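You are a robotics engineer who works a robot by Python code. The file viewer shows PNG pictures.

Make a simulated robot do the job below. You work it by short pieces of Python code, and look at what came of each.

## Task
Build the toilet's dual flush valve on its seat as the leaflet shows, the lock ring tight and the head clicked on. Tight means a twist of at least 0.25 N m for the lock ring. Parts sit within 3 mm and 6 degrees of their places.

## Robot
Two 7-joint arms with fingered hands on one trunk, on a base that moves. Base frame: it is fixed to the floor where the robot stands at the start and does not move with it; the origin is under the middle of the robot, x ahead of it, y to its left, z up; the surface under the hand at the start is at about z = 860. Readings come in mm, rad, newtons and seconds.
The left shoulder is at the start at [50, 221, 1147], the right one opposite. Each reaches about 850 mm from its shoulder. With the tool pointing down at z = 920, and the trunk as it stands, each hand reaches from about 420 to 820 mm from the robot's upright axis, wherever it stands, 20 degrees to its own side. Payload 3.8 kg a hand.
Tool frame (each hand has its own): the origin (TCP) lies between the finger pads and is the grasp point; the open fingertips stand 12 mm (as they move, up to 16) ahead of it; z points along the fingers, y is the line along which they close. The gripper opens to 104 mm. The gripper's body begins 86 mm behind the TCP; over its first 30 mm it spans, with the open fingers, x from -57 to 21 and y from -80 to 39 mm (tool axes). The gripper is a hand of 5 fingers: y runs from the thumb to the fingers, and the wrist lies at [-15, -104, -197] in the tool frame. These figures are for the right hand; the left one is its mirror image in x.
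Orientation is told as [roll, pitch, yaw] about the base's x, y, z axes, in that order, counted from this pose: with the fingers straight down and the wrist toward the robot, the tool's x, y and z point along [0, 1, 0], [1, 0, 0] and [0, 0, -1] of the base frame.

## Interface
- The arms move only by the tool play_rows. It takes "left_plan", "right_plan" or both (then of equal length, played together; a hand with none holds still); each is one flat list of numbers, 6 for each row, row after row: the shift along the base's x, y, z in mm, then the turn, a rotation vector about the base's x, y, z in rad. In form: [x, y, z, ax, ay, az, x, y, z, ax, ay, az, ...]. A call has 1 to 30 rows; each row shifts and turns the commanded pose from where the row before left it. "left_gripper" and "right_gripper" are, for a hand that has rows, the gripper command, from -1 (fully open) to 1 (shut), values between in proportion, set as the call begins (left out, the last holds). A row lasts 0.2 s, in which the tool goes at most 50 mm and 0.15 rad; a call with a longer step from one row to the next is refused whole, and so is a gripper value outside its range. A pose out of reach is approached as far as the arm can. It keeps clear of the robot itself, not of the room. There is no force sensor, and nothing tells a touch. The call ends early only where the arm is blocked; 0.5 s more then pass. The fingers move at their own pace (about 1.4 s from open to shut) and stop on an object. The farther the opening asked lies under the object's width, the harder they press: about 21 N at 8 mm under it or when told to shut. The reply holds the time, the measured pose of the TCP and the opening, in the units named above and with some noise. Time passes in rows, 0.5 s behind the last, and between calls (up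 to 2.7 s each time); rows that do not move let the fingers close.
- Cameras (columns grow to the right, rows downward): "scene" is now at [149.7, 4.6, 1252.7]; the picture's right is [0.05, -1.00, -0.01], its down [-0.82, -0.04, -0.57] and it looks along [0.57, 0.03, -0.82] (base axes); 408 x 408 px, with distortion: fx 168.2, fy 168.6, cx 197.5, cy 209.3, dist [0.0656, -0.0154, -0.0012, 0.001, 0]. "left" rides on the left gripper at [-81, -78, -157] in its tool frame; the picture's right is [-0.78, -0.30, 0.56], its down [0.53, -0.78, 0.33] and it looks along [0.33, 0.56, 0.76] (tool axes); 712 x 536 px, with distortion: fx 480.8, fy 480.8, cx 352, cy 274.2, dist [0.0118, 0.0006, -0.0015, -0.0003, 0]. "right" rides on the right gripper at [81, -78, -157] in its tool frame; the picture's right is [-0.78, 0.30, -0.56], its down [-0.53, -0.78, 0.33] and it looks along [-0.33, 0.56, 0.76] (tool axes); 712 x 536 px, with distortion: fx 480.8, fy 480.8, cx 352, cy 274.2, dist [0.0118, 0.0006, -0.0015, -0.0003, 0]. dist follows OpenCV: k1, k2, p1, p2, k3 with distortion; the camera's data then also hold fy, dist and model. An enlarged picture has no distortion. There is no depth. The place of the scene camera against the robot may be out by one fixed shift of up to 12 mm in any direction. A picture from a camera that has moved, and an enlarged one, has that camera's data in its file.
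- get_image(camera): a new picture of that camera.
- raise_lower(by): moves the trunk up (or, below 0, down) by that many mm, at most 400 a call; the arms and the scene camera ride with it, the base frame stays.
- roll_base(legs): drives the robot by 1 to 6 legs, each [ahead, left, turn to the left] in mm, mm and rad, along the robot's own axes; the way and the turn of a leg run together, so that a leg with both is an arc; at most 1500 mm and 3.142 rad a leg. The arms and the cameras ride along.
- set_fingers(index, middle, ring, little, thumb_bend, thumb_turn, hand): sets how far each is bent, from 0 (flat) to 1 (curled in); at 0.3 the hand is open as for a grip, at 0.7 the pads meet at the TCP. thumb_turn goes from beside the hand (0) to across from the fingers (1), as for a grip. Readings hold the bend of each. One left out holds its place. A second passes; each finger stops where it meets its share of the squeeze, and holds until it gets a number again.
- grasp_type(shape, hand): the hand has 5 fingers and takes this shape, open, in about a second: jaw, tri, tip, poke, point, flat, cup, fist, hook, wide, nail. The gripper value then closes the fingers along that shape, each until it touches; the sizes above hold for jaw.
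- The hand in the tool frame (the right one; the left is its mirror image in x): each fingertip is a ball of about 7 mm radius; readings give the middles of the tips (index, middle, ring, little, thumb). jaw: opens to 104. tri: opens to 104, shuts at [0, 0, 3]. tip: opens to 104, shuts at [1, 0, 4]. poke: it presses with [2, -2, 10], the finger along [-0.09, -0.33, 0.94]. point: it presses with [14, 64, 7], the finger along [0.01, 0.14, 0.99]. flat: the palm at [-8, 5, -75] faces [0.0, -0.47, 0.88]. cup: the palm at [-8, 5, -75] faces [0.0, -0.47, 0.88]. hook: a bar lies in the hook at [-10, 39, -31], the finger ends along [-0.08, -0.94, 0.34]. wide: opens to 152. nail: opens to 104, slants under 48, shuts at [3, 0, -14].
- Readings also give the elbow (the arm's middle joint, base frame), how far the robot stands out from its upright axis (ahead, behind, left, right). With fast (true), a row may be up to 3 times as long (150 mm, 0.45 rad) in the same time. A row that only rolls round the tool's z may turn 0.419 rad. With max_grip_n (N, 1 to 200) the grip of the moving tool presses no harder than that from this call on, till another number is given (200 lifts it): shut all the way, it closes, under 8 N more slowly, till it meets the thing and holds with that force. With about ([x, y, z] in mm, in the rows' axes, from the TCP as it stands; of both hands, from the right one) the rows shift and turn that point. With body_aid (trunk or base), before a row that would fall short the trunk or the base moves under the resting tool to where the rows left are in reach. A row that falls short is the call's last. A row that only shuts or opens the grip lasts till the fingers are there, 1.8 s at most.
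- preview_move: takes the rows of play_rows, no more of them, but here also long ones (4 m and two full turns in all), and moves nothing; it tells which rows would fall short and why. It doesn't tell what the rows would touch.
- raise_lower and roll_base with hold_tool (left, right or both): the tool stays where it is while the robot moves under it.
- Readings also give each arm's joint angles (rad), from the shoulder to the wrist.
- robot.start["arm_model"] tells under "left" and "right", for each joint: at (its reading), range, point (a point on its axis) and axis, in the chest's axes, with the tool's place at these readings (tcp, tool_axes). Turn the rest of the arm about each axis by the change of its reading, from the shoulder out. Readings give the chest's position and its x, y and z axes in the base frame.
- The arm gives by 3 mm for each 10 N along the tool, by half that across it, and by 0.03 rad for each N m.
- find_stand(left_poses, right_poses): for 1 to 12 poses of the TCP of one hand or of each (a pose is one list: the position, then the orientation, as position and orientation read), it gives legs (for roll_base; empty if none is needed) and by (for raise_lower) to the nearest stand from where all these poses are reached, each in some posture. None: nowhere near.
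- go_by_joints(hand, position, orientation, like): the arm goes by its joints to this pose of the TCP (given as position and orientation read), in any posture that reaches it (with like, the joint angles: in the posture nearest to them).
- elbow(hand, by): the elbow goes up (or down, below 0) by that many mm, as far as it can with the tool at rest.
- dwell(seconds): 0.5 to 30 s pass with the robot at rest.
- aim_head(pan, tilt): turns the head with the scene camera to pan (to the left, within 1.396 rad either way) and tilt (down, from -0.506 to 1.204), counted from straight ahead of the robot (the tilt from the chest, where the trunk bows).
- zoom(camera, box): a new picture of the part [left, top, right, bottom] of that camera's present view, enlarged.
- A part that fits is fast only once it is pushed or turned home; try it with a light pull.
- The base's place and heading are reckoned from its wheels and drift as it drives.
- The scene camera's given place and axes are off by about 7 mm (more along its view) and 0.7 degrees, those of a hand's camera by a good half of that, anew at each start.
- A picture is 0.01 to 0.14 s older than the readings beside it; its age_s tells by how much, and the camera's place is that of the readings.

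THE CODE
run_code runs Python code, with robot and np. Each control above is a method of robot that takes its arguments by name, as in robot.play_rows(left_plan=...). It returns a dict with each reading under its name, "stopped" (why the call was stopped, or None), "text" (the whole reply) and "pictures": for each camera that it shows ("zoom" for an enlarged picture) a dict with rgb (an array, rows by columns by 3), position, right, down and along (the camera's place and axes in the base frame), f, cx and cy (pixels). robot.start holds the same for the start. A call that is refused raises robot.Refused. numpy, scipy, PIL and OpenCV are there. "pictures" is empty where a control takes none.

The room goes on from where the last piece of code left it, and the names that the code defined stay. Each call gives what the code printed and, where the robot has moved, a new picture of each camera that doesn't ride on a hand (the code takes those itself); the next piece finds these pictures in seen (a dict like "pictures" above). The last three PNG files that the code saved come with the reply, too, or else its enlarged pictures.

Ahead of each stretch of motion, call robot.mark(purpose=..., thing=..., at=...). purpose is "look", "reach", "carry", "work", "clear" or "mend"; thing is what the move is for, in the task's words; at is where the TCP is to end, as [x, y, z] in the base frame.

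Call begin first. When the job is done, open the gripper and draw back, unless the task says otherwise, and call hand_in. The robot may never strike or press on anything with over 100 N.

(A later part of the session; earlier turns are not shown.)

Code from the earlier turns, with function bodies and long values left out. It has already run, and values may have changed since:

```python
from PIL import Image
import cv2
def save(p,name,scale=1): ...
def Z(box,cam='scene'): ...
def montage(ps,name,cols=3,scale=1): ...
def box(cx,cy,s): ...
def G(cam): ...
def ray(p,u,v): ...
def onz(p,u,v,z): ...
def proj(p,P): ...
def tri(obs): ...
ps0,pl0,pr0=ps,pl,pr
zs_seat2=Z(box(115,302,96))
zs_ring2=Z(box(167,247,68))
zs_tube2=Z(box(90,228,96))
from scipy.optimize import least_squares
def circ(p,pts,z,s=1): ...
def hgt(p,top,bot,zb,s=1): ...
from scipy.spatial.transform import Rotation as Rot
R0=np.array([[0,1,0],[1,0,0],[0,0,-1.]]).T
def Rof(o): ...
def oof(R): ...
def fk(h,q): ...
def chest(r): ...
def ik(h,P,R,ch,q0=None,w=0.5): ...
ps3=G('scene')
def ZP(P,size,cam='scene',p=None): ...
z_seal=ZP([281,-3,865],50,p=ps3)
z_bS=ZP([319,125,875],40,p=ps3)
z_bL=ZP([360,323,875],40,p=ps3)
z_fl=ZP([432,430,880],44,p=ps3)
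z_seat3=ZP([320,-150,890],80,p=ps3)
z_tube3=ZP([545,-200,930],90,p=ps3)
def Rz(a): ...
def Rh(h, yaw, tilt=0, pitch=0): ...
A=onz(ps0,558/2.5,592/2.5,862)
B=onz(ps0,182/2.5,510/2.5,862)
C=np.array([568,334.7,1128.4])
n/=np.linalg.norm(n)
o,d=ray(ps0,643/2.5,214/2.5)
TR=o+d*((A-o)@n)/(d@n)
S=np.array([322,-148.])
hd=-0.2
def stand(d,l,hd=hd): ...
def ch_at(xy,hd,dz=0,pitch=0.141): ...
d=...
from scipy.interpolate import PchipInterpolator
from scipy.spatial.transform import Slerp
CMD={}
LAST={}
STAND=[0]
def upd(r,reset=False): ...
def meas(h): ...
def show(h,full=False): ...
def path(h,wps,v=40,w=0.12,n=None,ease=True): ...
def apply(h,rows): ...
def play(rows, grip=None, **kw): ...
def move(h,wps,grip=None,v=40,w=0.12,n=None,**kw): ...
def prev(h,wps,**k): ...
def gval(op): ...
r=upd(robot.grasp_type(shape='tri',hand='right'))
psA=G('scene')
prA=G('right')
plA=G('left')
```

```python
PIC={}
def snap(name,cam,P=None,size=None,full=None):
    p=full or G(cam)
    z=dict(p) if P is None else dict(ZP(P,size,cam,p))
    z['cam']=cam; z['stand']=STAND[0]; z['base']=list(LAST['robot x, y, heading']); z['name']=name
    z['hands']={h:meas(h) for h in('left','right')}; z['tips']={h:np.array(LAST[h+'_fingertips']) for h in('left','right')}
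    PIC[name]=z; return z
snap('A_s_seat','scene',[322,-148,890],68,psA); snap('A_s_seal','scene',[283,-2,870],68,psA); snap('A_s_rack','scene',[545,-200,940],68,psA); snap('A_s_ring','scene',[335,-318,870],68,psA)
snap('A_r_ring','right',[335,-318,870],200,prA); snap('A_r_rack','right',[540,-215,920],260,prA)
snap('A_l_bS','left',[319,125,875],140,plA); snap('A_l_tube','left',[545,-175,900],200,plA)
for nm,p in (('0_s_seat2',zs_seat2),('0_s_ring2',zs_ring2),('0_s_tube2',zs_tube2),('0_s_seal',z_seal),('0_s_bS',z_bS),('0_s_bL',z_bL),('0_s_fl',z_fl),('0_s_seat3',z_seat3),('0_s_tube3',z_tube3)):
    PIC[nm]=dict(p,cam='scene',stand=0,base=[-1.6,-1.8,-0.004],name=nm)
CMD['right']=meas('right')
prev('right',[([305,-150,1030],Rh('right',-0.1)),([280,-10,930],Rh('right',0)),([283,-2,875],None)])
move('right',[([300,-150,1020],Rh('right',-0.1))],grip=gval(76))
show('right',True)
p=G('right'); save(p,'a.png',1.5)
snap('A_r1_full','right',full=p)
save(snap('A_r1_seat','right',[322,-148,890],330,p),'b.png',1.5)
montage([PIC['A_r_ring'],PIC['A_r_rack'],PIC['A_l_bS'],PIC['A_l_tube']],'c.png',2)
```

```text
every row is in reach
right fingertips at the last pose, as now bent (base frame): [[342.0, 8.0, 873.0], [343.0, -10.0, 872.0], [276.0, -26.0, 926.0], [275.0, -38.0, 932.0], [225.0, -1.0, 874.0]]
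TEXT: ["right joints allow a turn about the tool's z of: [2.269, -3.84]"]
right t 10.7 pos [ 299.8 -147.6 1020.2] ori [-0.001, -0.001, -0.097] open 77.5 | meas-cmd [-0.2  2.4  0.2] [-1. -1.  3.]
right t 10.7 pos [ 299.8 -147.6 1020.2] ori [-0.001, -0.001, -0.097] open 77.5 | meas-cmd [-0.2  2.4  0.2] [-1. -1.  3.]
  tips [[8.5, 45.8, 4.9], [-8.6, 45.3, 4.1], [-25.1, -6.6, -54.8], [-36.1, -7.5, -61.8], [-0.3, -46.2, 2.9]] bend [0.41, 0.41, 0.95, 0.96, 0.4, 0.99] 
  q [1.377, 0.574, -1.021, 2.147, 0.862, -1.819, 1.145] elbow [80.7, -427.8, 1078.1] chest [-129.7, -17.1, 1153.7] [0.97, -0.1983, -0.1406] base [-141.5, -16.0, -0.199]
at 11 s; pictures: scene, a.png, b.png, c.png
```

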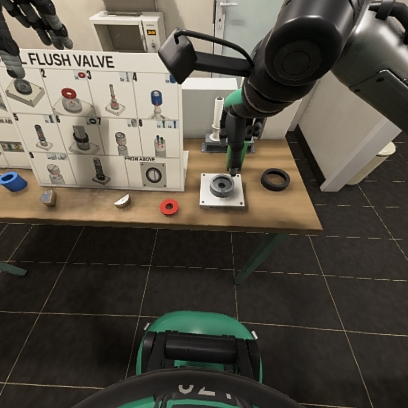

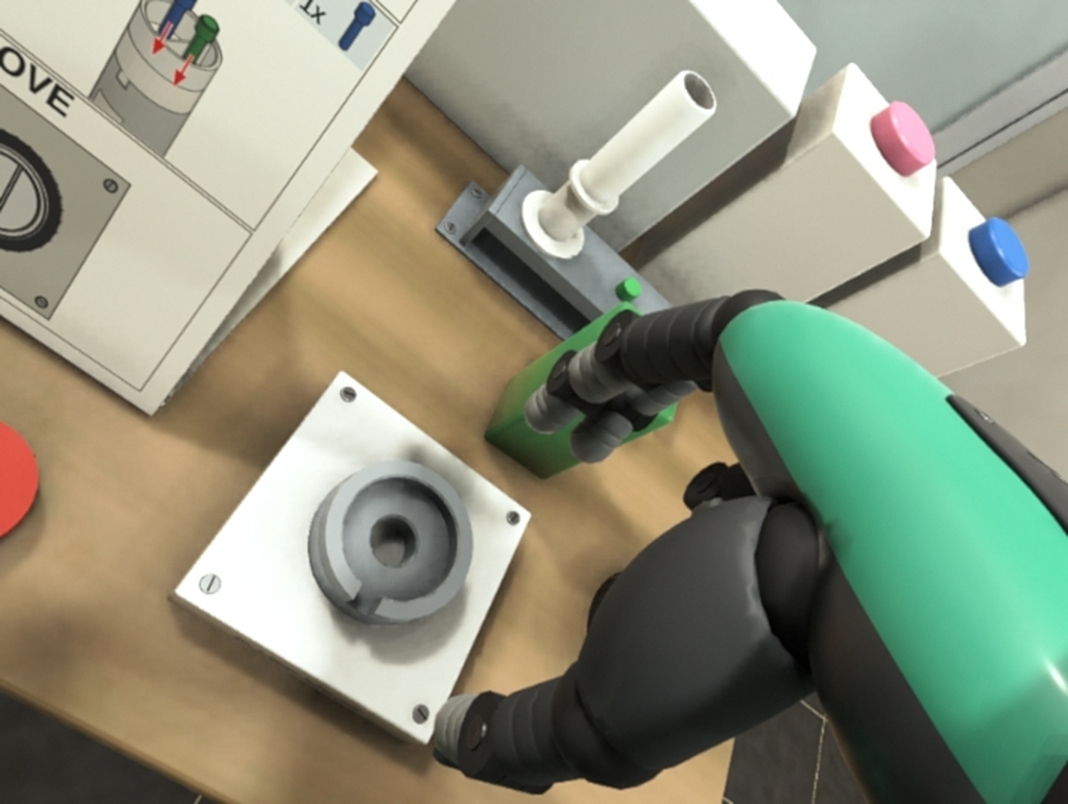

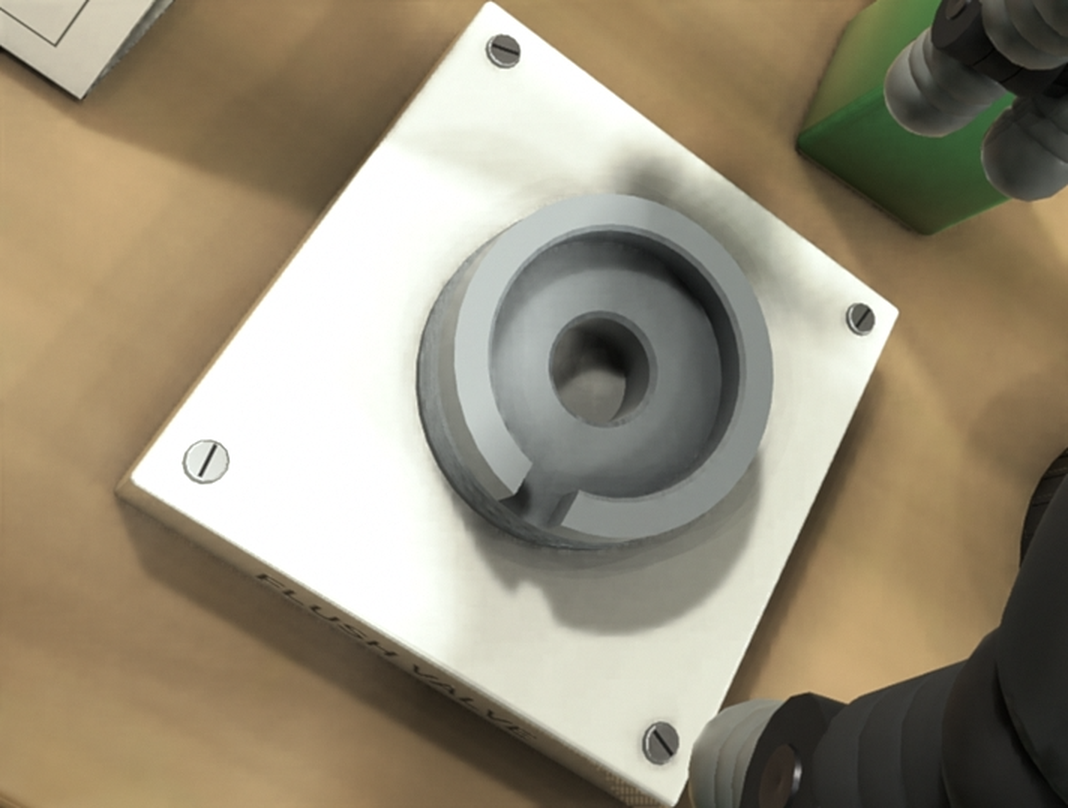

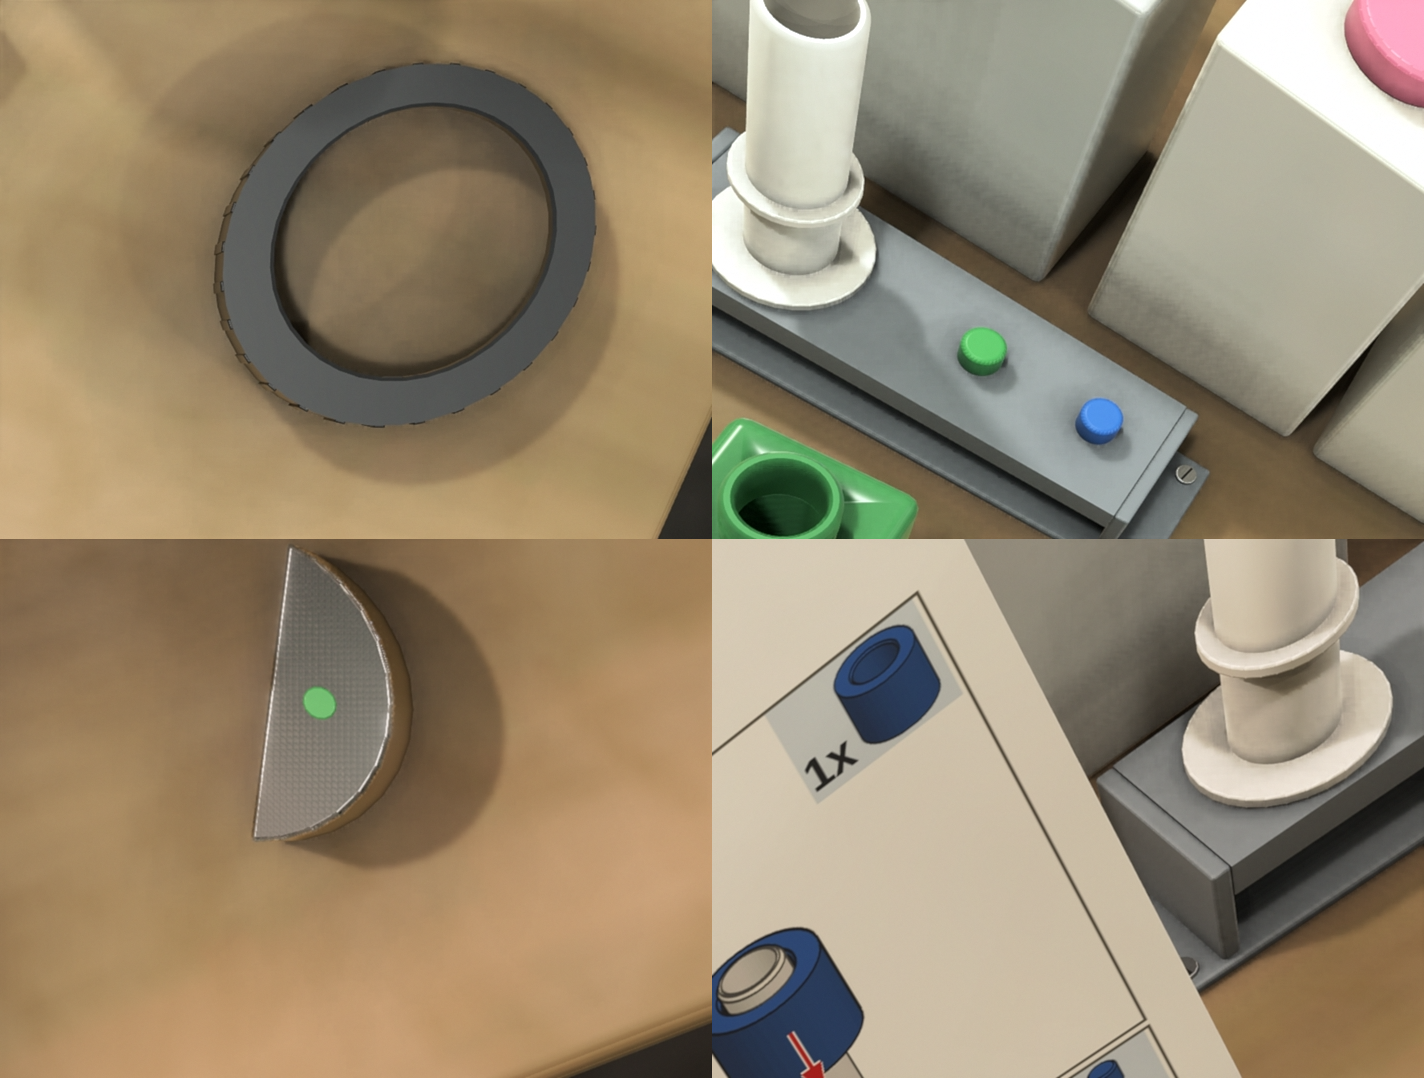

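```python
def tipsW(z,h):
    P,R=z['hands'][h]; return z['tips'][h]@R.T+P
def overlay(p,curves,name=None,scale=1.5,pts=None):
    im=cv2.resize(np.asarray(p['rgb']).astype(np.uint8),None,fx=scale,fy=scale,interpolation=cv2.INTER_CUBIC)
    cols=[(255,0,255),(0,255,0),(0,200,255),(255,255,0),(255,120,0),(255,0,0)]
    for k,c in enumerate(curves):
        uv=(proj(p,c)+0.5)*scale-0.5
        for a in uv:
            if np.all(np.abs(a)<1e4): cv2.circle(im,(int(round(a[0]*16)),int(round(a[1]*16))),14,cols[k%6],-1,cv2.LINE_AA,4)
    if pts is not None:
        for a in (np.array(pts)+0.5)*scale-0.5: cv2.circle(im,(int(round(a[0]*16)),int(round(a[1]*16))),20,(255,0,0),-1,cv2.LINE_AA,4)
    if name: Image.fromarray(im).save(name)
    return im
def circle3(c,r,n=72,R=None,a0=0,a1=360):
    a=np.radians(np.linspace(a0,a1,n,endpoint=(a1-a0)<360)); q=np.c_[r*np.cos(a),r*np.sin(a),0*a]
    return np.array(c)+(q if R is None else q@R.T)
def sphere3(p,c,r,n=48):
    o=np.array(p['position']); d=c-o; D=np.linalg.norm(d); d=d/D
    e1=np.cross(d,p['down']); e1/=np.linalg.norm(e1); e2=np.cross(d,e1)
    return circle3(c-d*r*r/D,r*np.sqrt(1-r*r/D/D),n,np.array([-e1,-e2,d]).T)
pf=PIC['A_r1_full']; print(pf['position'],meas('right')[0]+meas('right')[1]@[81,-78,-157])
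snap('A_r1_tube','right',[545,-185,940],260,pf)
T=tipsW(pf,'right')
a=snap('A_r1_tips','right',(T[0]+T[1])/2,130,pf); b=snap('A_r1_thumb','right',T[4],130,pf)
c=snap('A_s1_thumb','scene',T[4]+[0,0,-20],68)
montage([overlay(a,[sphere3(a,t,7) for t in T[:2]],scale=1),overlay(b,[sphere3(b,T[4],7)],scale=1),overlay(c,[sphere3(c,t,7) for t in T[[0,1,4]]],scale=1.3),PIC['A_r1_tube']],'a.png',2)
montage([PIC['A_s_seat'],PIC['A_s_seal'],PIC['A_s_rack'],PIC['A_s_ring']],'b.png',2,1.5)
print({k:v for k,v in pf.items() if k in('position','right','down','along')}); print(np.array(pf['right']).tolist())
```

```text
[ 230.5  -58.9 1177.3] [ 229.87  -59.26 1177.04]
{'position': array([ 230.5,  -58.9, 1177.3]), 'right': array([ 0.22, -0.8 ,  0.56]), 'down': array([-0.82, -0.46, -0.33]), 'along': array([ 0.52, -0.39, -0.76])}
[0.219, -0.8001, 0.5583]
at 11 s; pictures: a.png, b.png
```

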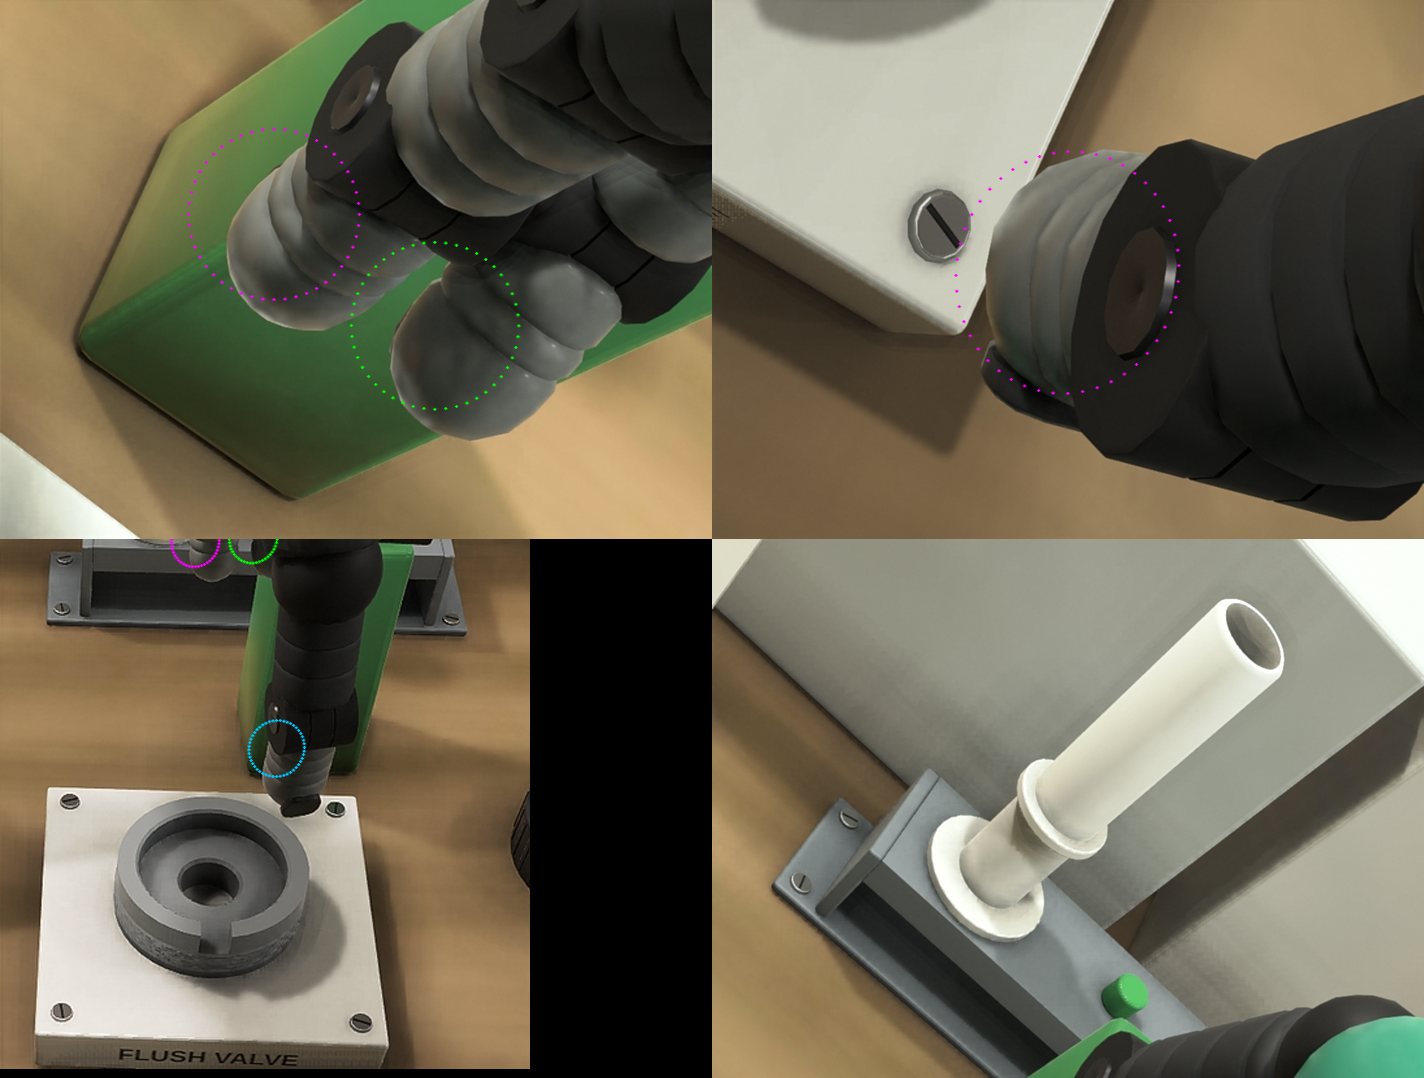

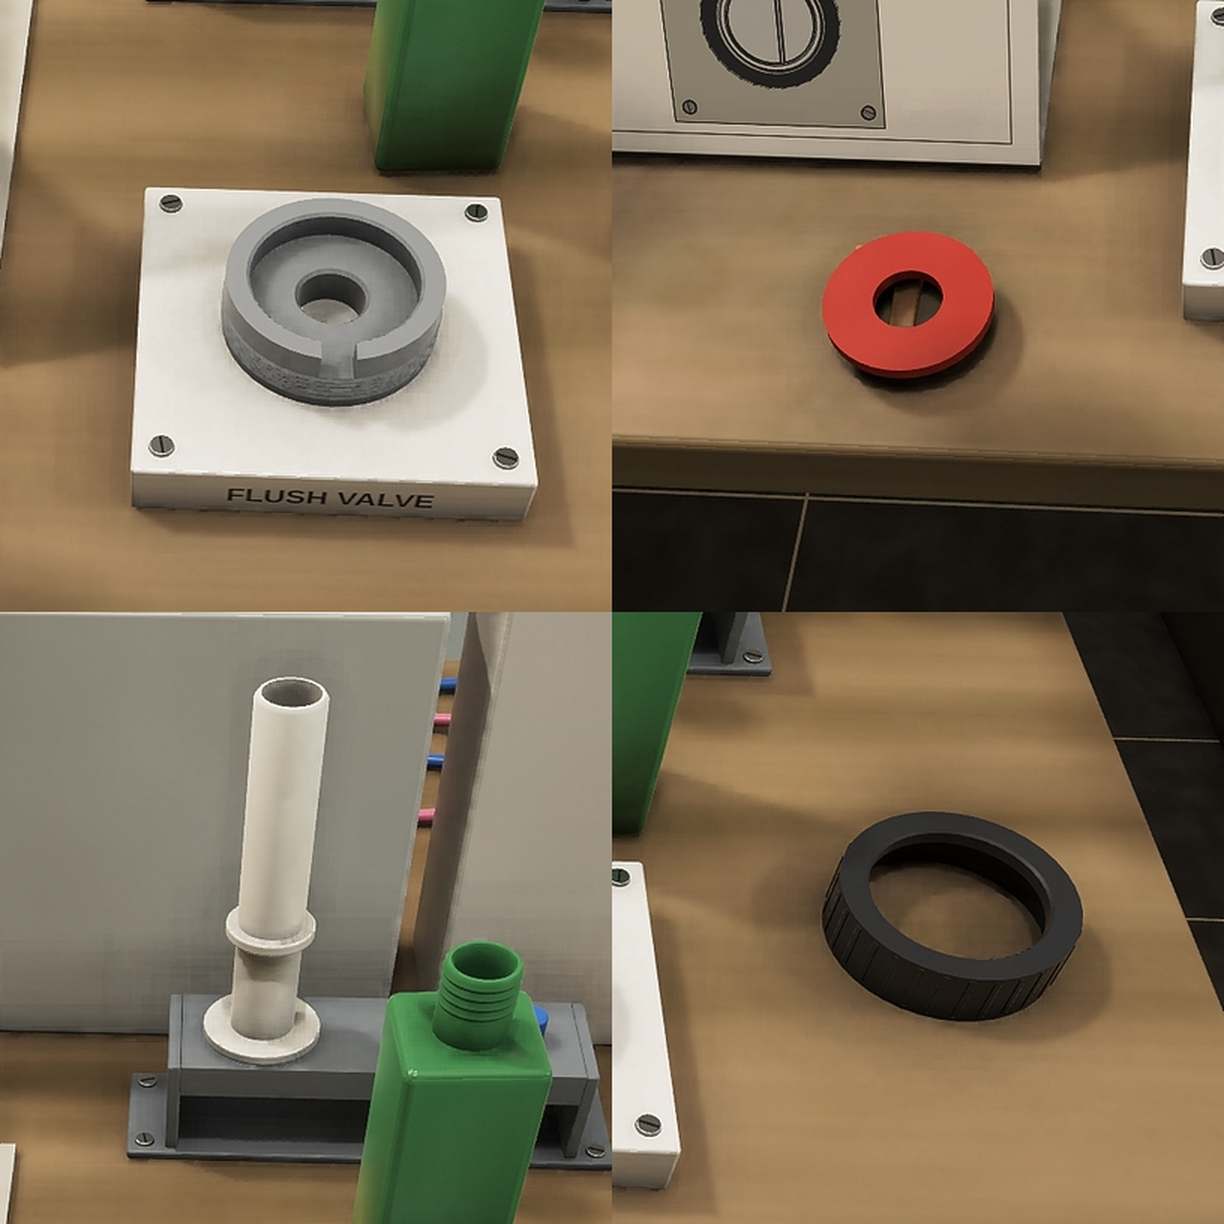

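```python
rs=[robot.get_image(camera='right') for i in range(6)]
print(rs[0].keys()); print(rs[0]['text'])
for r in rs:
    p=r['pictures']['right']; print(p['position'],np.array(p['along']).tolist(),r.get('right_position'),r.get('clock'))
for nm in ('A_r1_full','A_r1_seat','A_r1_tube','A_r1_tips'): print(PIC[nm]['position'],np.array(PIC[nm]['along']).tolist(),PIC[nm]['f'],PIC[nm]['cx'],PIC[nm]['cy'])
```

```text
dict_keys(['stopped', 'text', 'taken', 'pictures'])
taken
[ 230.5  -58.9 1177.3] [0.5215, -0.3876, -0.7601] None None
[ 230.5  -58.9 1177.3] [0.5215, -0.3876, -0.7601] None None
[ 230.5  -58.9 1177.3] [0.5215, -0.3876, -0.7601] None None
[ 230.5  -58.9 1177.3] [0.5215, -0.3876, -0.7601] None None
[ 230.5  -58.9 1177.3] [0.5215, -0.3876, -0.7601] None None
[ 230.5  -58.9 1177.3] [0.5215, -0.3876, -0.7601] None None
[ 230.5  -58.9 1177.3] [0.5215, -0.3876, -0.7601] 480.8 352.0 274.2
[ 230.5  -58.9 1177.3] [0.5215, -0.3876, -0.7601] 1041.1 594.9 58.8
[ 230.5  -58.9 1177.3] [0.5215, -0.3876, -0.7601] 1318.6 230.1 679.0
[ 230.5  -58.9 1177.3] [0.5215, -0.3876, -0.7601] 2634.8 240.8 248.4
at 11 s; pictures: none, as the robot has not moved
```

```python
CAL={'scene':np.zeros(9),'left':np.zeros(6),'right':np.zeros(6)}   # dt(3, cam frame, mm), dr(3, cam frame, mrad), [shift in robot frame]
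SD={}  # stand -> (dx,dy,dyaw mrad): error of that stand's frame against the reference stand
def corr(p,cal=None,sd=None,jit=None,ref=False):
    cal=cal or CAL; c=cal[p['cam']]
    M=np.array([p['right'],p['down'],p['along']],float).T
    U,_,V=np.linalg.svd(M); M=U@V
    o=np.array(p['position'],float)+M@c[:3]; M=M@Rot.from_rotvec(c[3:6]/1000).as_matrix()
    if p['cam']=='scene': o=o+Rz(p['base'][2])@c[6:9]
    if jit is not None: o=o+jit[:3]; M=Rot.from_rotvec(jit[3:]/1000).as_matrix()@M
    if ref:
        s=(sd or SD).get(p['stand'])
        if s is not None:
            b=np.array([p['base'][0],p['base'][1],0]); Q=Rz(s[2]/1000); o=Q@(o-b)+b+[s[0],s[1],0]; M=Q@M
    q=dict(p); q['position']=o; q['right'],q['down'],q['along']=M.T
    return q
OBS=[]  # (pic,name,u,v,sigma px)
def ob(pic,s,off=(0,0),sig=1.0,**pts):
    for k,(u,v) in pts.items(): OBS.append((pic,k,(u-off[0]+0.5)/s-0.5,(v-off[1]+0.5)/s-0.5,sig))
ob('0_s_seat2',2.4,P1=(137,413),P2=(615,139),P3=(841,480),P4=(323,865))
ob('0_s_seat3',2.4,P1=(266,245),P2=(796,355),P3=(834,874),P4=(223,727))
ob('0_s_tube2',2.4,K1=(165,671),K2=(204,767),K3=(870,478),P2=(864,881),T=(157,187),Bl=(714,380))
ob('0_s_tube3',2.4,K1=(215,636),K2=(205,730),T=(607,192),Gr=(671,630))
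ob('A_s_seat',1.5,P1=(170,203),P2=(477,211),P3=(506,456),P4=(161,444))
ob('A_s_rack',1.5,(0,612),K1=(146,1080),K2=(144,1138),K3=(595,1150),T=(292,693))
ob('A_r1_seat',1.5,P1=(504,50),P2=(861,318),P3=(661,743),P4=(206,461))
ob('A_r1_tube',1,(712,539),K1=(848,818),K2=(801,882),T=(1254,636),Gr=(1131,991))
ob('A_r_rack',1,(712,0),K4=(1186,474),Gr=(984,346),Bl=(1102,415))
PIC['A_r_full']=dict(prA,cam='right',stand=1,base=PIC['A_r_rack']['base'],name='A_r_full')
PIC['0_r_full']=dict(pr0,cam='right',stand=0,base=[-1.6,-1.8,-0.004],name='0_r_full')
ob('A_r_full',1.5,sig=0.6,T=(52,128),K3=(231,434))
ob('0_r_full',1.5,sig=0.6,K1=(91,583),K2=(30,645),T=(186,634),Gr=(236,724),Bl=(297,768))
# fixed points known from the hand's readings: (pic, xyz, u, v, sigma px)
FIX=[]
def sph_fit(p,pts,s=1,off=(0,0)):
    D=np.array([ray(p,(u-off[0]+0.5)/s-0.5,(v-off[1]+0.5)/s-0.5)[1] for u,v in pts])
    x=np.linalg.lstsq(D,np.ones(len(D)),rcond=None)[0]; ca=1/np.linalg.norm(x)
    return proj(p,p['position']+x*100)[0],np.sqrt(1-ca*ca)
a=PIC['A_r1_tips']; T=tipsW(a,'right')
for i,pts in ((0,[(240,205),(227,245),(235,285),(265,317),(310,330),(345,325)]),(1,[(404,313),(390,355),(398,393),(430,428),(470,440),(510,432)])):
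    uv,sa=sph_fit(a,pts); print(uv,sa*np.linalg.norm(T[i]-a['position'])); FIX.append(('A_r1_tips',T[i],uv[0],uv[1],8))
def posekey(p): return (p['cam'],)+tuple(np.round(p['position'],1))
def bundle(refstand=1,verbose=True):
    names=sorted({o[1] for o in OBS}); stands=sorted({PIC[o[0]]['stand'] for o in OBS}-{refstand})
    keys=sorted({posekey(PIC[o[0]]) for o in OBS+FIX})
    X0=[]
    for n in names:
        oo=[(corr(PIC[o[0]],ref=True),o[2],o[3]) for o in OBS if o[1]==n]
        X0.append(tri(oo)[0] if len({posekey(PIC[o[0]]) for o in OBS if o[1]==n})>1 else onz(*oo[0],865))
    x0=np.r_[CAL['scene'],CAL['left'],CAL['right'],np.ravel([SD.get(s,np.zeros(3)) for s in stands]),np.zeros(6*len(keys)),np.ravel(X0)]
    def un(x):
        cal={'scene':x[:9],'left':x[9:15],'right':x[15:21]}; i=21
        sd={s:x[i+3*k:i+3*k+3] for k,s in enumerate(stands)}; sd[refstand]=np.zeros(3); i+=3*len(stands)
        jit={s:x[i+6*k:i+6*k+6] for k,s in enumerate(keys)}; i+=6*len(keys)
        return cal,sd,jit,{n:x[i+3*k:i+3*k+3] for k,n in enumerate(names)}
    def f(x):
        cal,sd,jit,X=un(x); C={}; r=[]
        for pic,n,u,v,sg in OBS:
            if pic not in C: C[pic]=corr(PIC[pic],cal,sd,jit[posekey(PIC[pic])],True)
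            r.append((proj(C[pic],X[n])[0]-[u,v])/sg)
        for pic,P,u,v,sg in FIX:
            r.append((proj(corr(PIC[pic],cal,sd,None,False),P)[0]-[u,v])/sg)
        r.append(cal['scene']/[4,4,7,9,9,9,6,6,6])
        for h in('left','right'): r.append(cal[h]/[2.5,2.5,4,5,5,5])
        for s in stands: r.append(sd[s]/([3,3,4] if s==0 else [40,40,40]))
        for k in keys: r.append(jit[k]/[.25,.25,.25,.8,.8,.8])
        for grp in (['P1','P2','P3','P4'],['K1','K2','K3','K4']):
            zz=np.array([X[g][2] for g in grp if g in X]); r.append((zz-zz.mean())/0.1)
        return np.concatenate(r)
    s=least_squares(f,x0,loss='soft_l1',f_scale=2)
    cal,sd,jit,X=un(s.x); CAL.update({k:v.copy() for k,v in cal.items()}); SD.clear(); SD.update(sd)
    cov=np.sqrt(np.diag(np.linalg.pinv(s.jac.T@s.jac))); ec,es,_,eX=un(cov)
    if verbose:
        for k in cal: print(k,cal[k],'+-',ec[k].round(1))
        print(sd)
        for n in names: print(n,X[n],'+-',eX[n].round(1))
        res=s.fun[:2*(len(OBS)+len(FIX))].reshape(-1,2); print('rms',res.std())
        for o,e in zip(OBS+FIX,res):
            if np.abs(e).max()>1.8: print('  big',o[:2],e)
    return X
X=bundle()
```

```text
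[310.58 247.99] 6.830809432631444
[472.57 358.01] 6.882535402082703
scene [ 4.68 -4.32 12.71  5.44 -4.56 -9.96  5.31  4.06 -2.1 ] +- [1.3 3.3 3.  2.2 3.1 2.3 2.6 2.3 4.4]
left [ 0.  0.  0. -0. -0. -0.] +- [2.5 2.5 4.  5.  5.  5. ]
right [-2.91 -2.68 -0.51 -0.17 -0.69 -2.22] +- [0.8 0.8 3.3 3.1 3.  2.1]
{0: array([ 1.29, -1.64,  1.4 ]), 1: array([0., 0., 0.])}
Bl [ 527.22 -279.02  905.37] +- [2.1 2.  2.9]
Gr [ 534.64 -239.44  905.12] +- [2.1 1.9 2.8]
K1 [ 572.48 -141.04  861.68] +- [2.3 2.  2.8]
K2 [ 534.75 -134.11  861.7 ] +- [2.2 1.9 2.8]
K3 [ 501.52 -307.84  861.69] +- [2.1 2.  2.8]
K4 [ 539.41 -315.63  861.69] +- [2.2 2.1 2.8]
P1 [ 395.47 -114.51  877.04] +- [2.1 1.7 3.1]
P2 [ 376.35 -215.42  877.04] +- [2.  1.8 3.1]
P3 [ 275.45 -196.05  877.04] +- [1.8 1.8 3.1]
P4 [294.69 -95.27 877.04] +- [1.9 1.6 3.1]
T [ 545.63 -180.1  1015.57] +- [2.1 1.8 2.7]
rms 0.5918801134179371
  big ('A_r_full', 'T') [2.97 0.82]
  big ('0_r_full', 'T') [-1.85 -0.09]
  big ('0_r_full', 'Gr') [2.16 0.48]
at 11 s; pictures: none, as the robot has not moved
```

```python
from scipy.ndimage import map_coordinates, gaussian_filter
def edges(p,curve,rng=4,thr=6,sign=0,sm=0.8):
    img=gaussian_filter(np.asarray(p['rgb']).astype(float),(sm,sm,0))
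    uv=proj(p,curve); t=np.gradient(uv,axis=0); t/=np.linalg.norm(t,axis=1)[:,None]+1e-9; n=np.c_[t[:,1],-t[:,0]]
    ss=np.arange(-rng,rng+0.01,0.25); out=[]
    H,W=img.shape[:2]
    for k,(a,b,tt) in enumerate(zip(uv,n,t)):
        if not(2<a[0]<W-3 and 2<a[1]<H-3): continue
        pr=0
        for e in (-1.5,0,1.5):
            q=a+ss[:,None]*b+e*tt
            pr=pr+np.stack([map_coordinates(img[...,c],[q[:,1],q[:,0]],order=1,mode='nearest') for c in range(3)],1)/3
        g=np.gradient(pr,0.25,axis=0); m=np.linalg.norm(g,axis=1)/1.7
        if sign: m=m*(np.sign(g.sum(1))==sign)
        i=int(np.argmax(m))
        if m[i]<thr or i<2 or i>len(ss)-3: continue
        w=m[max(0,i-3):i+4]; w=np.clip(w-0.7*m[i],0,None); s0=(w*ss[max(0,i-3):i+4]).sum()/w.sum()
        out.append((k,*(a+s0*b),*b))
    return np.array(out).reshape(-1,5)
def fitmodel(views,model,x0,free=None,rngs=(8,4,2.5),thr=4,prior=None,verbose=True):
    # views: corrected pictures; model(x,p)-> list of 3D curves
    x=np.array(x0,float); free=list(range(len(x))) if free is None else list(free); xi=x.copy()
    for rng in rngs:
        E=[[edges(p,c,rng,thr) for c in model(x,p)] for p in views]
        def f(y):
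            xx=x.copy(); xx[free]=y; r=[]
            for p,Ep in zip(views,E):
                for c,e in zip(model(xx,p),Ep):
                    if len(e): r.append(((proj(p,c[e[:,0].astype(int)])-e[:,1:3])*e[:,3:5]).sum(1))
            if prior is not None: r.append((y-xi[free])/np.array(prior,float)[free])
            return np.concatenate(r)
        s=least_squares(f,x[free],loss='cauchy',f_scale=max(0.5,rng/4)); x[free]=s.x
    if verbose: print('fit',x,'n',len(s.fun),'med',round(float(np.median(np.abs(s.fun))),2))
    return x
def C(n,ref=False): return corr(PIC[n],ref=ref)
v=C('A_r1_seat')
for z in (896,898,900): print(z,circ(v,[(455,350),(610,193),(773,375),(625,540),(500,240),(725,245),(720,495)],z,1.5),circ(v,[(490,355),(610,225),(745,375),(625,498)],z,1.5))
v2=C('0_s_seal',True); v3=C('A_s_seal')
for z in (868,872): print(circ(v2,[(165,305),(303,169),(444,305),(303,443)],z,1.5),circ(v2,[(246,301),(303,246),(361,301),(303,358)],z,1.5),circ(v3,[(822-612,308),(912-612,231),(994-612,295),(903-612,371)],z,1.5))
m_seat=lambda x,p:[circle3(x[:3],x[3],60,a0=190,a1=510),circle3(x[:3],x[4],60,a0=190,a1=510),circle3([x[0],x[1],x[5]],x[6],40)]
xs=fitmodel([C('A_r1_seat'),C('A_s_seat'),C('0_s_seat2',True),C('0_s_seat3',True)],m_seat,[335.5,-155.3,898,34.3,28.3,890,12],rngs=(4,2.5,2))
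montage([overlay(C(n,True),m_seat(xs,None),scale=s) for n,s in(('A_r1_seat',1),('A_s_seat',1.3),('0_s_seat2',1.3),('0_s_seat3',1.3))],'a.png',2)
```

```text
896 (array([ 336.5, -156.3]), np.float64(67.8), 0.42) (array([ 336.7, -156.2]), np.float64(54.2), 0.13)
898 (array([ 335.8, -155.6]), np.float64(67.4), 0.42) (array([ 335.9, -155.5]), np.float64(53.8), 0.13)
900 (array([ 335.1, -154.8]), np.float64(66.9), 0.42) (array([ 335.2, -154.8]), np.float64(53.4), 0.12)
(array([298.3,  -3.3]), np.float64(51.7), 0.05) (array([298.2,  -3.1]), np.float64(21.2), 0.02) (array([299. ,  -2.9]), np.float64(51.9), 0.07)
(array([296.9,  -3.2]), np.float64(51.2), 0.05) (array([296.8,  -3.1]), np.float64(21.0), 0.02) (array([296. ,  -3.3]), np.float64(51.4), 0.07)
fit [ 335.52 -155.42  897.98   33.71   27.31  888.95   11.72] n 535 med 0.18
at 11 s; pictures: a.png
```

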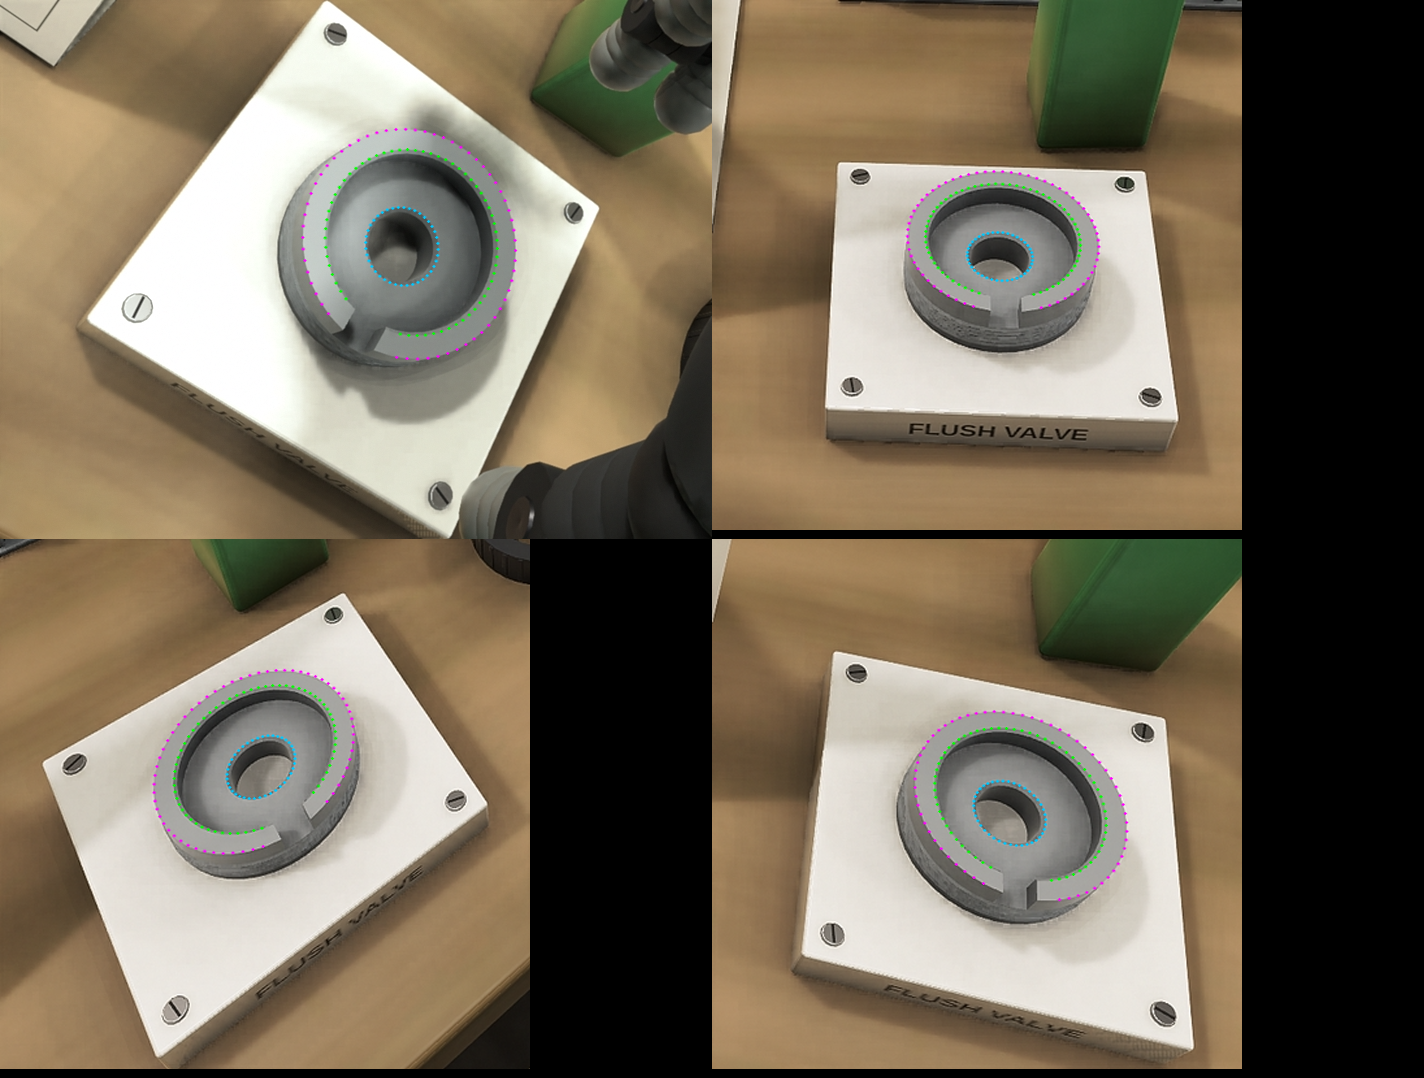

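```python
move('right',[([295,-30,945],Rh('right',-0.18)),([297,-2,905],Rh('right',-0.2))],grip=gval(68),v=35)
show('right',True)
p=G('right'); snap('A_r2_full','right',full=p); save(p,'a.png',1.5)
a=snap('A_r2_seal','right',[297.5,-3,870],260,p); b=snap('A_r2_seat','right',[335,-155,885],260,p)
c=snap('A_s2_seal','scene',[297.5,-3,885],68)
m_seal=lambda x,p:[circle3(x[:3],x[3],60),circle3(x[:3],x[4],40)]
xseal=fitmodel([C('A_r2_seal'),C('A_s_seal'),C('0_s_seal',True)],m_seal,[297.5,-3.2,870,25.8,10.6],rngs=(10,4,2))
cc=C('A_s2_seal')
montage([overlay(C('A_r2_seal'),m_seal(xseal,None),scale=1),overlay(cc,m_seal(xseal,None)+[sphere3(cc,t,7) for t in tipsW(c,'right')[[0,1,4]]],scale=1.3),b],'b.png',2)
```

```text
TEXT: ["right joints allow a turn about the tool's z of: [1.745, -4.189]"]
right t 12.7 pos [297.8  -0.8 905.6] ori [-0.002, -0.001, -0.196] open 69.7 | meas-cmd [0.8 1.2 0.6] [-2. -1.  4.]
right t 12.7 pos [297.8  -0.8 905.6] ori [-0.002, -0.001, -0.196] open 69.7 | meas-cmd [0.8 1.2 0.6] [-2. -1.  4.]
  tips [[8.0, 40.4, 4.5], [-9.4, 40.9, 4.7], [-25.1, -6.6, -54.8], [-36.1, -7.5, -61.8], [0.1, -41.6, 3.2]] bend [0.43, 0.44, 0.95, 0.96, 0.43, 0.99] 
  q [1.4, 0.162, -1.449, 1.888, 0.639, -1.765, 1.56] elbow [135.5, -315.5, 1061.6] chest [-129.5, -17.2, 1152.8] [0.9699, -0.1983, -0.1416] base [-141.5, -16.0, -0.199]
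fit [296.24  -3.02 873.58  25.41  10.42] n 257 med 0.19
at 13 s; pictures: scene, a.png, b.png
```

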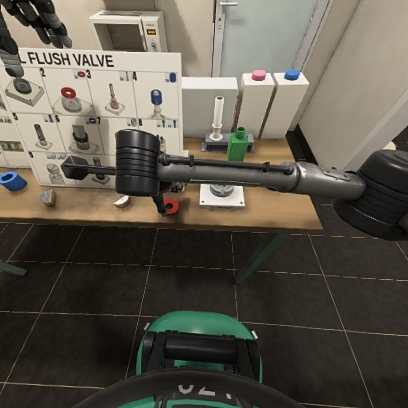

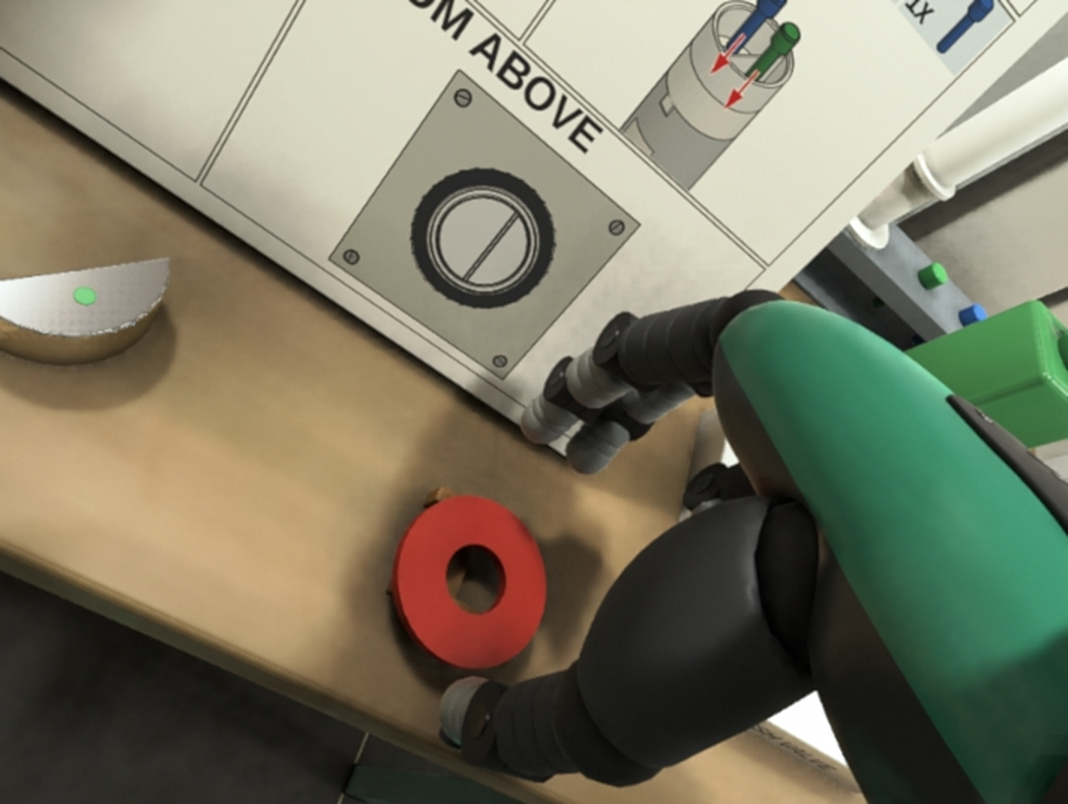

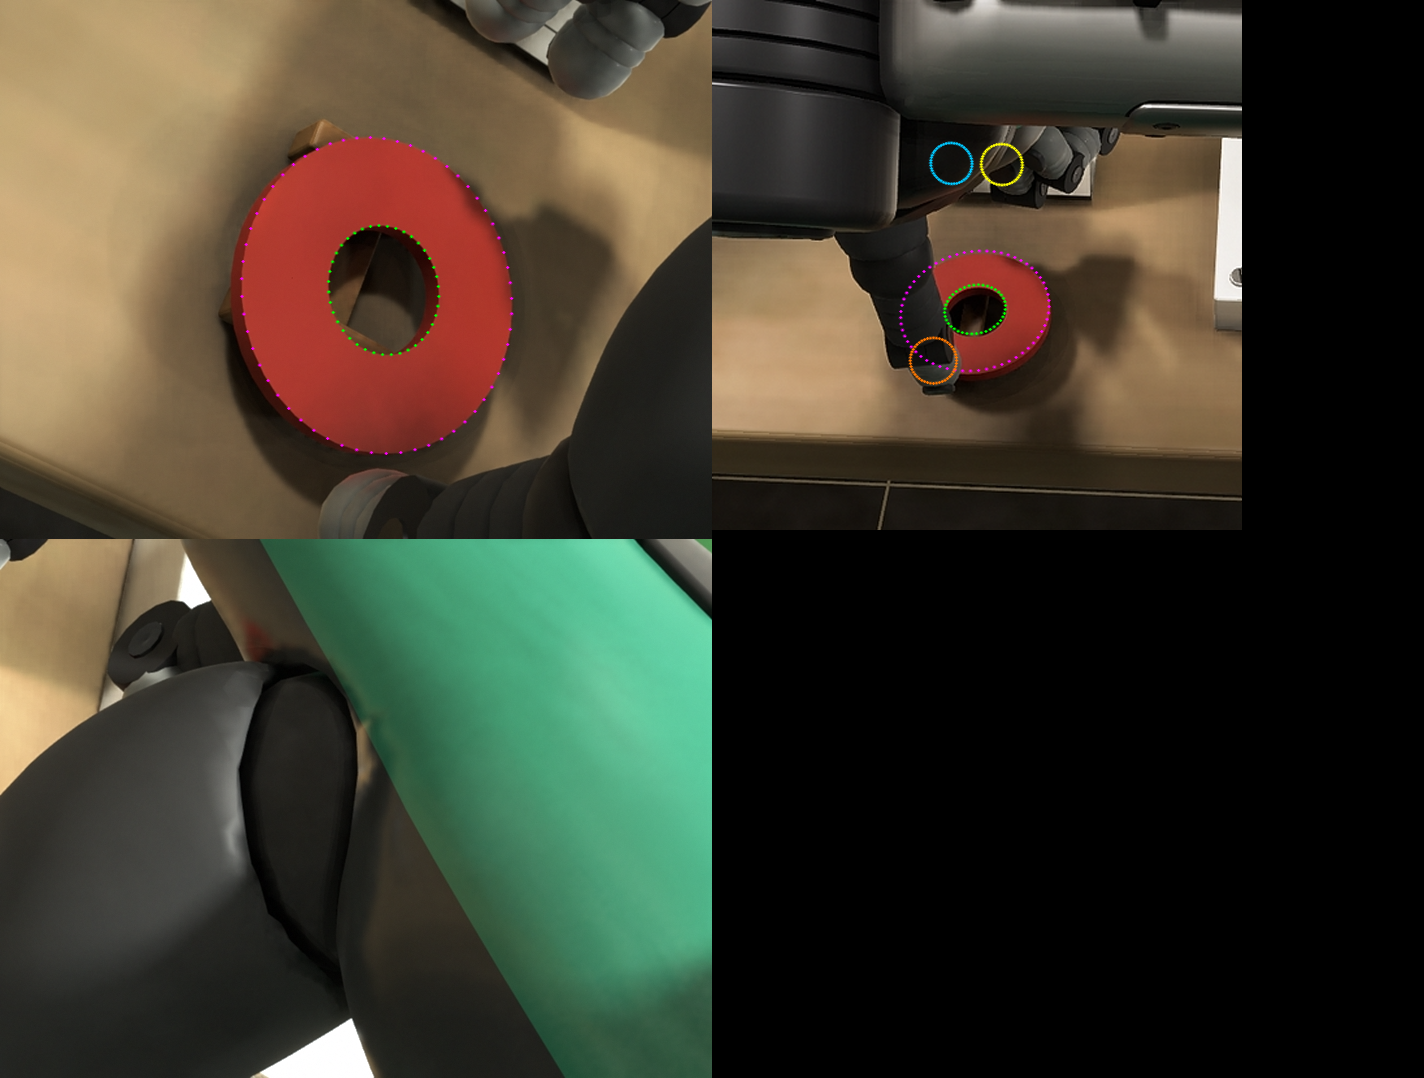

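```python
def crop(p,uv,half,scale,curves=(),gamma=0.6):
    im=overlay(dict(p,rgb=(255*(np.asarray(p['rgb'])/255.)**gamma).astype(np.uint8)),curves,scale=scale)
    u0=int(max(0,uv[0]-half)*scale); v0=int(max(0,uv[1]-half)*scale); n=int(2*half*scale)
    print('crop offset',(-u0,-v0),'scale',scale)
    return im[v0:v0+n,u0:u0+n]
ims=[]
for nm in ('A_s1_thumb','A_s2_seal'):
    cc=C(nm); t=tipsW(PIC[nm],'right')[4]; ims.append(crop(cc,proj(cc,t)[0],50,6,[sphere3(cc,t,7)]))
T=tipsW(PIC['A_r2_full'],'right')
a=snap('A_r2_tips','right',(T[0]+T[1])/2,120); b=snap('A_r2_thumb','right',T[4],120)
for nm,ts in (('A_r2_tips',T[:2]),('A_r2_thumb',T[4:])):
    cc=C(nm); ims.append(overlay(dict(cc,rgb=(255*(cc['rgb']/255.)**0.6).astype(np.uint8)),[sphere3(cc,t,7) for t in ts],scale=1))
montage(ims,'a.png',2)
```

```text
crop offset (-1062, -775) scale 6
crop offset (-719, -1361) scale 6
at 13 s; pictures: a.png
```

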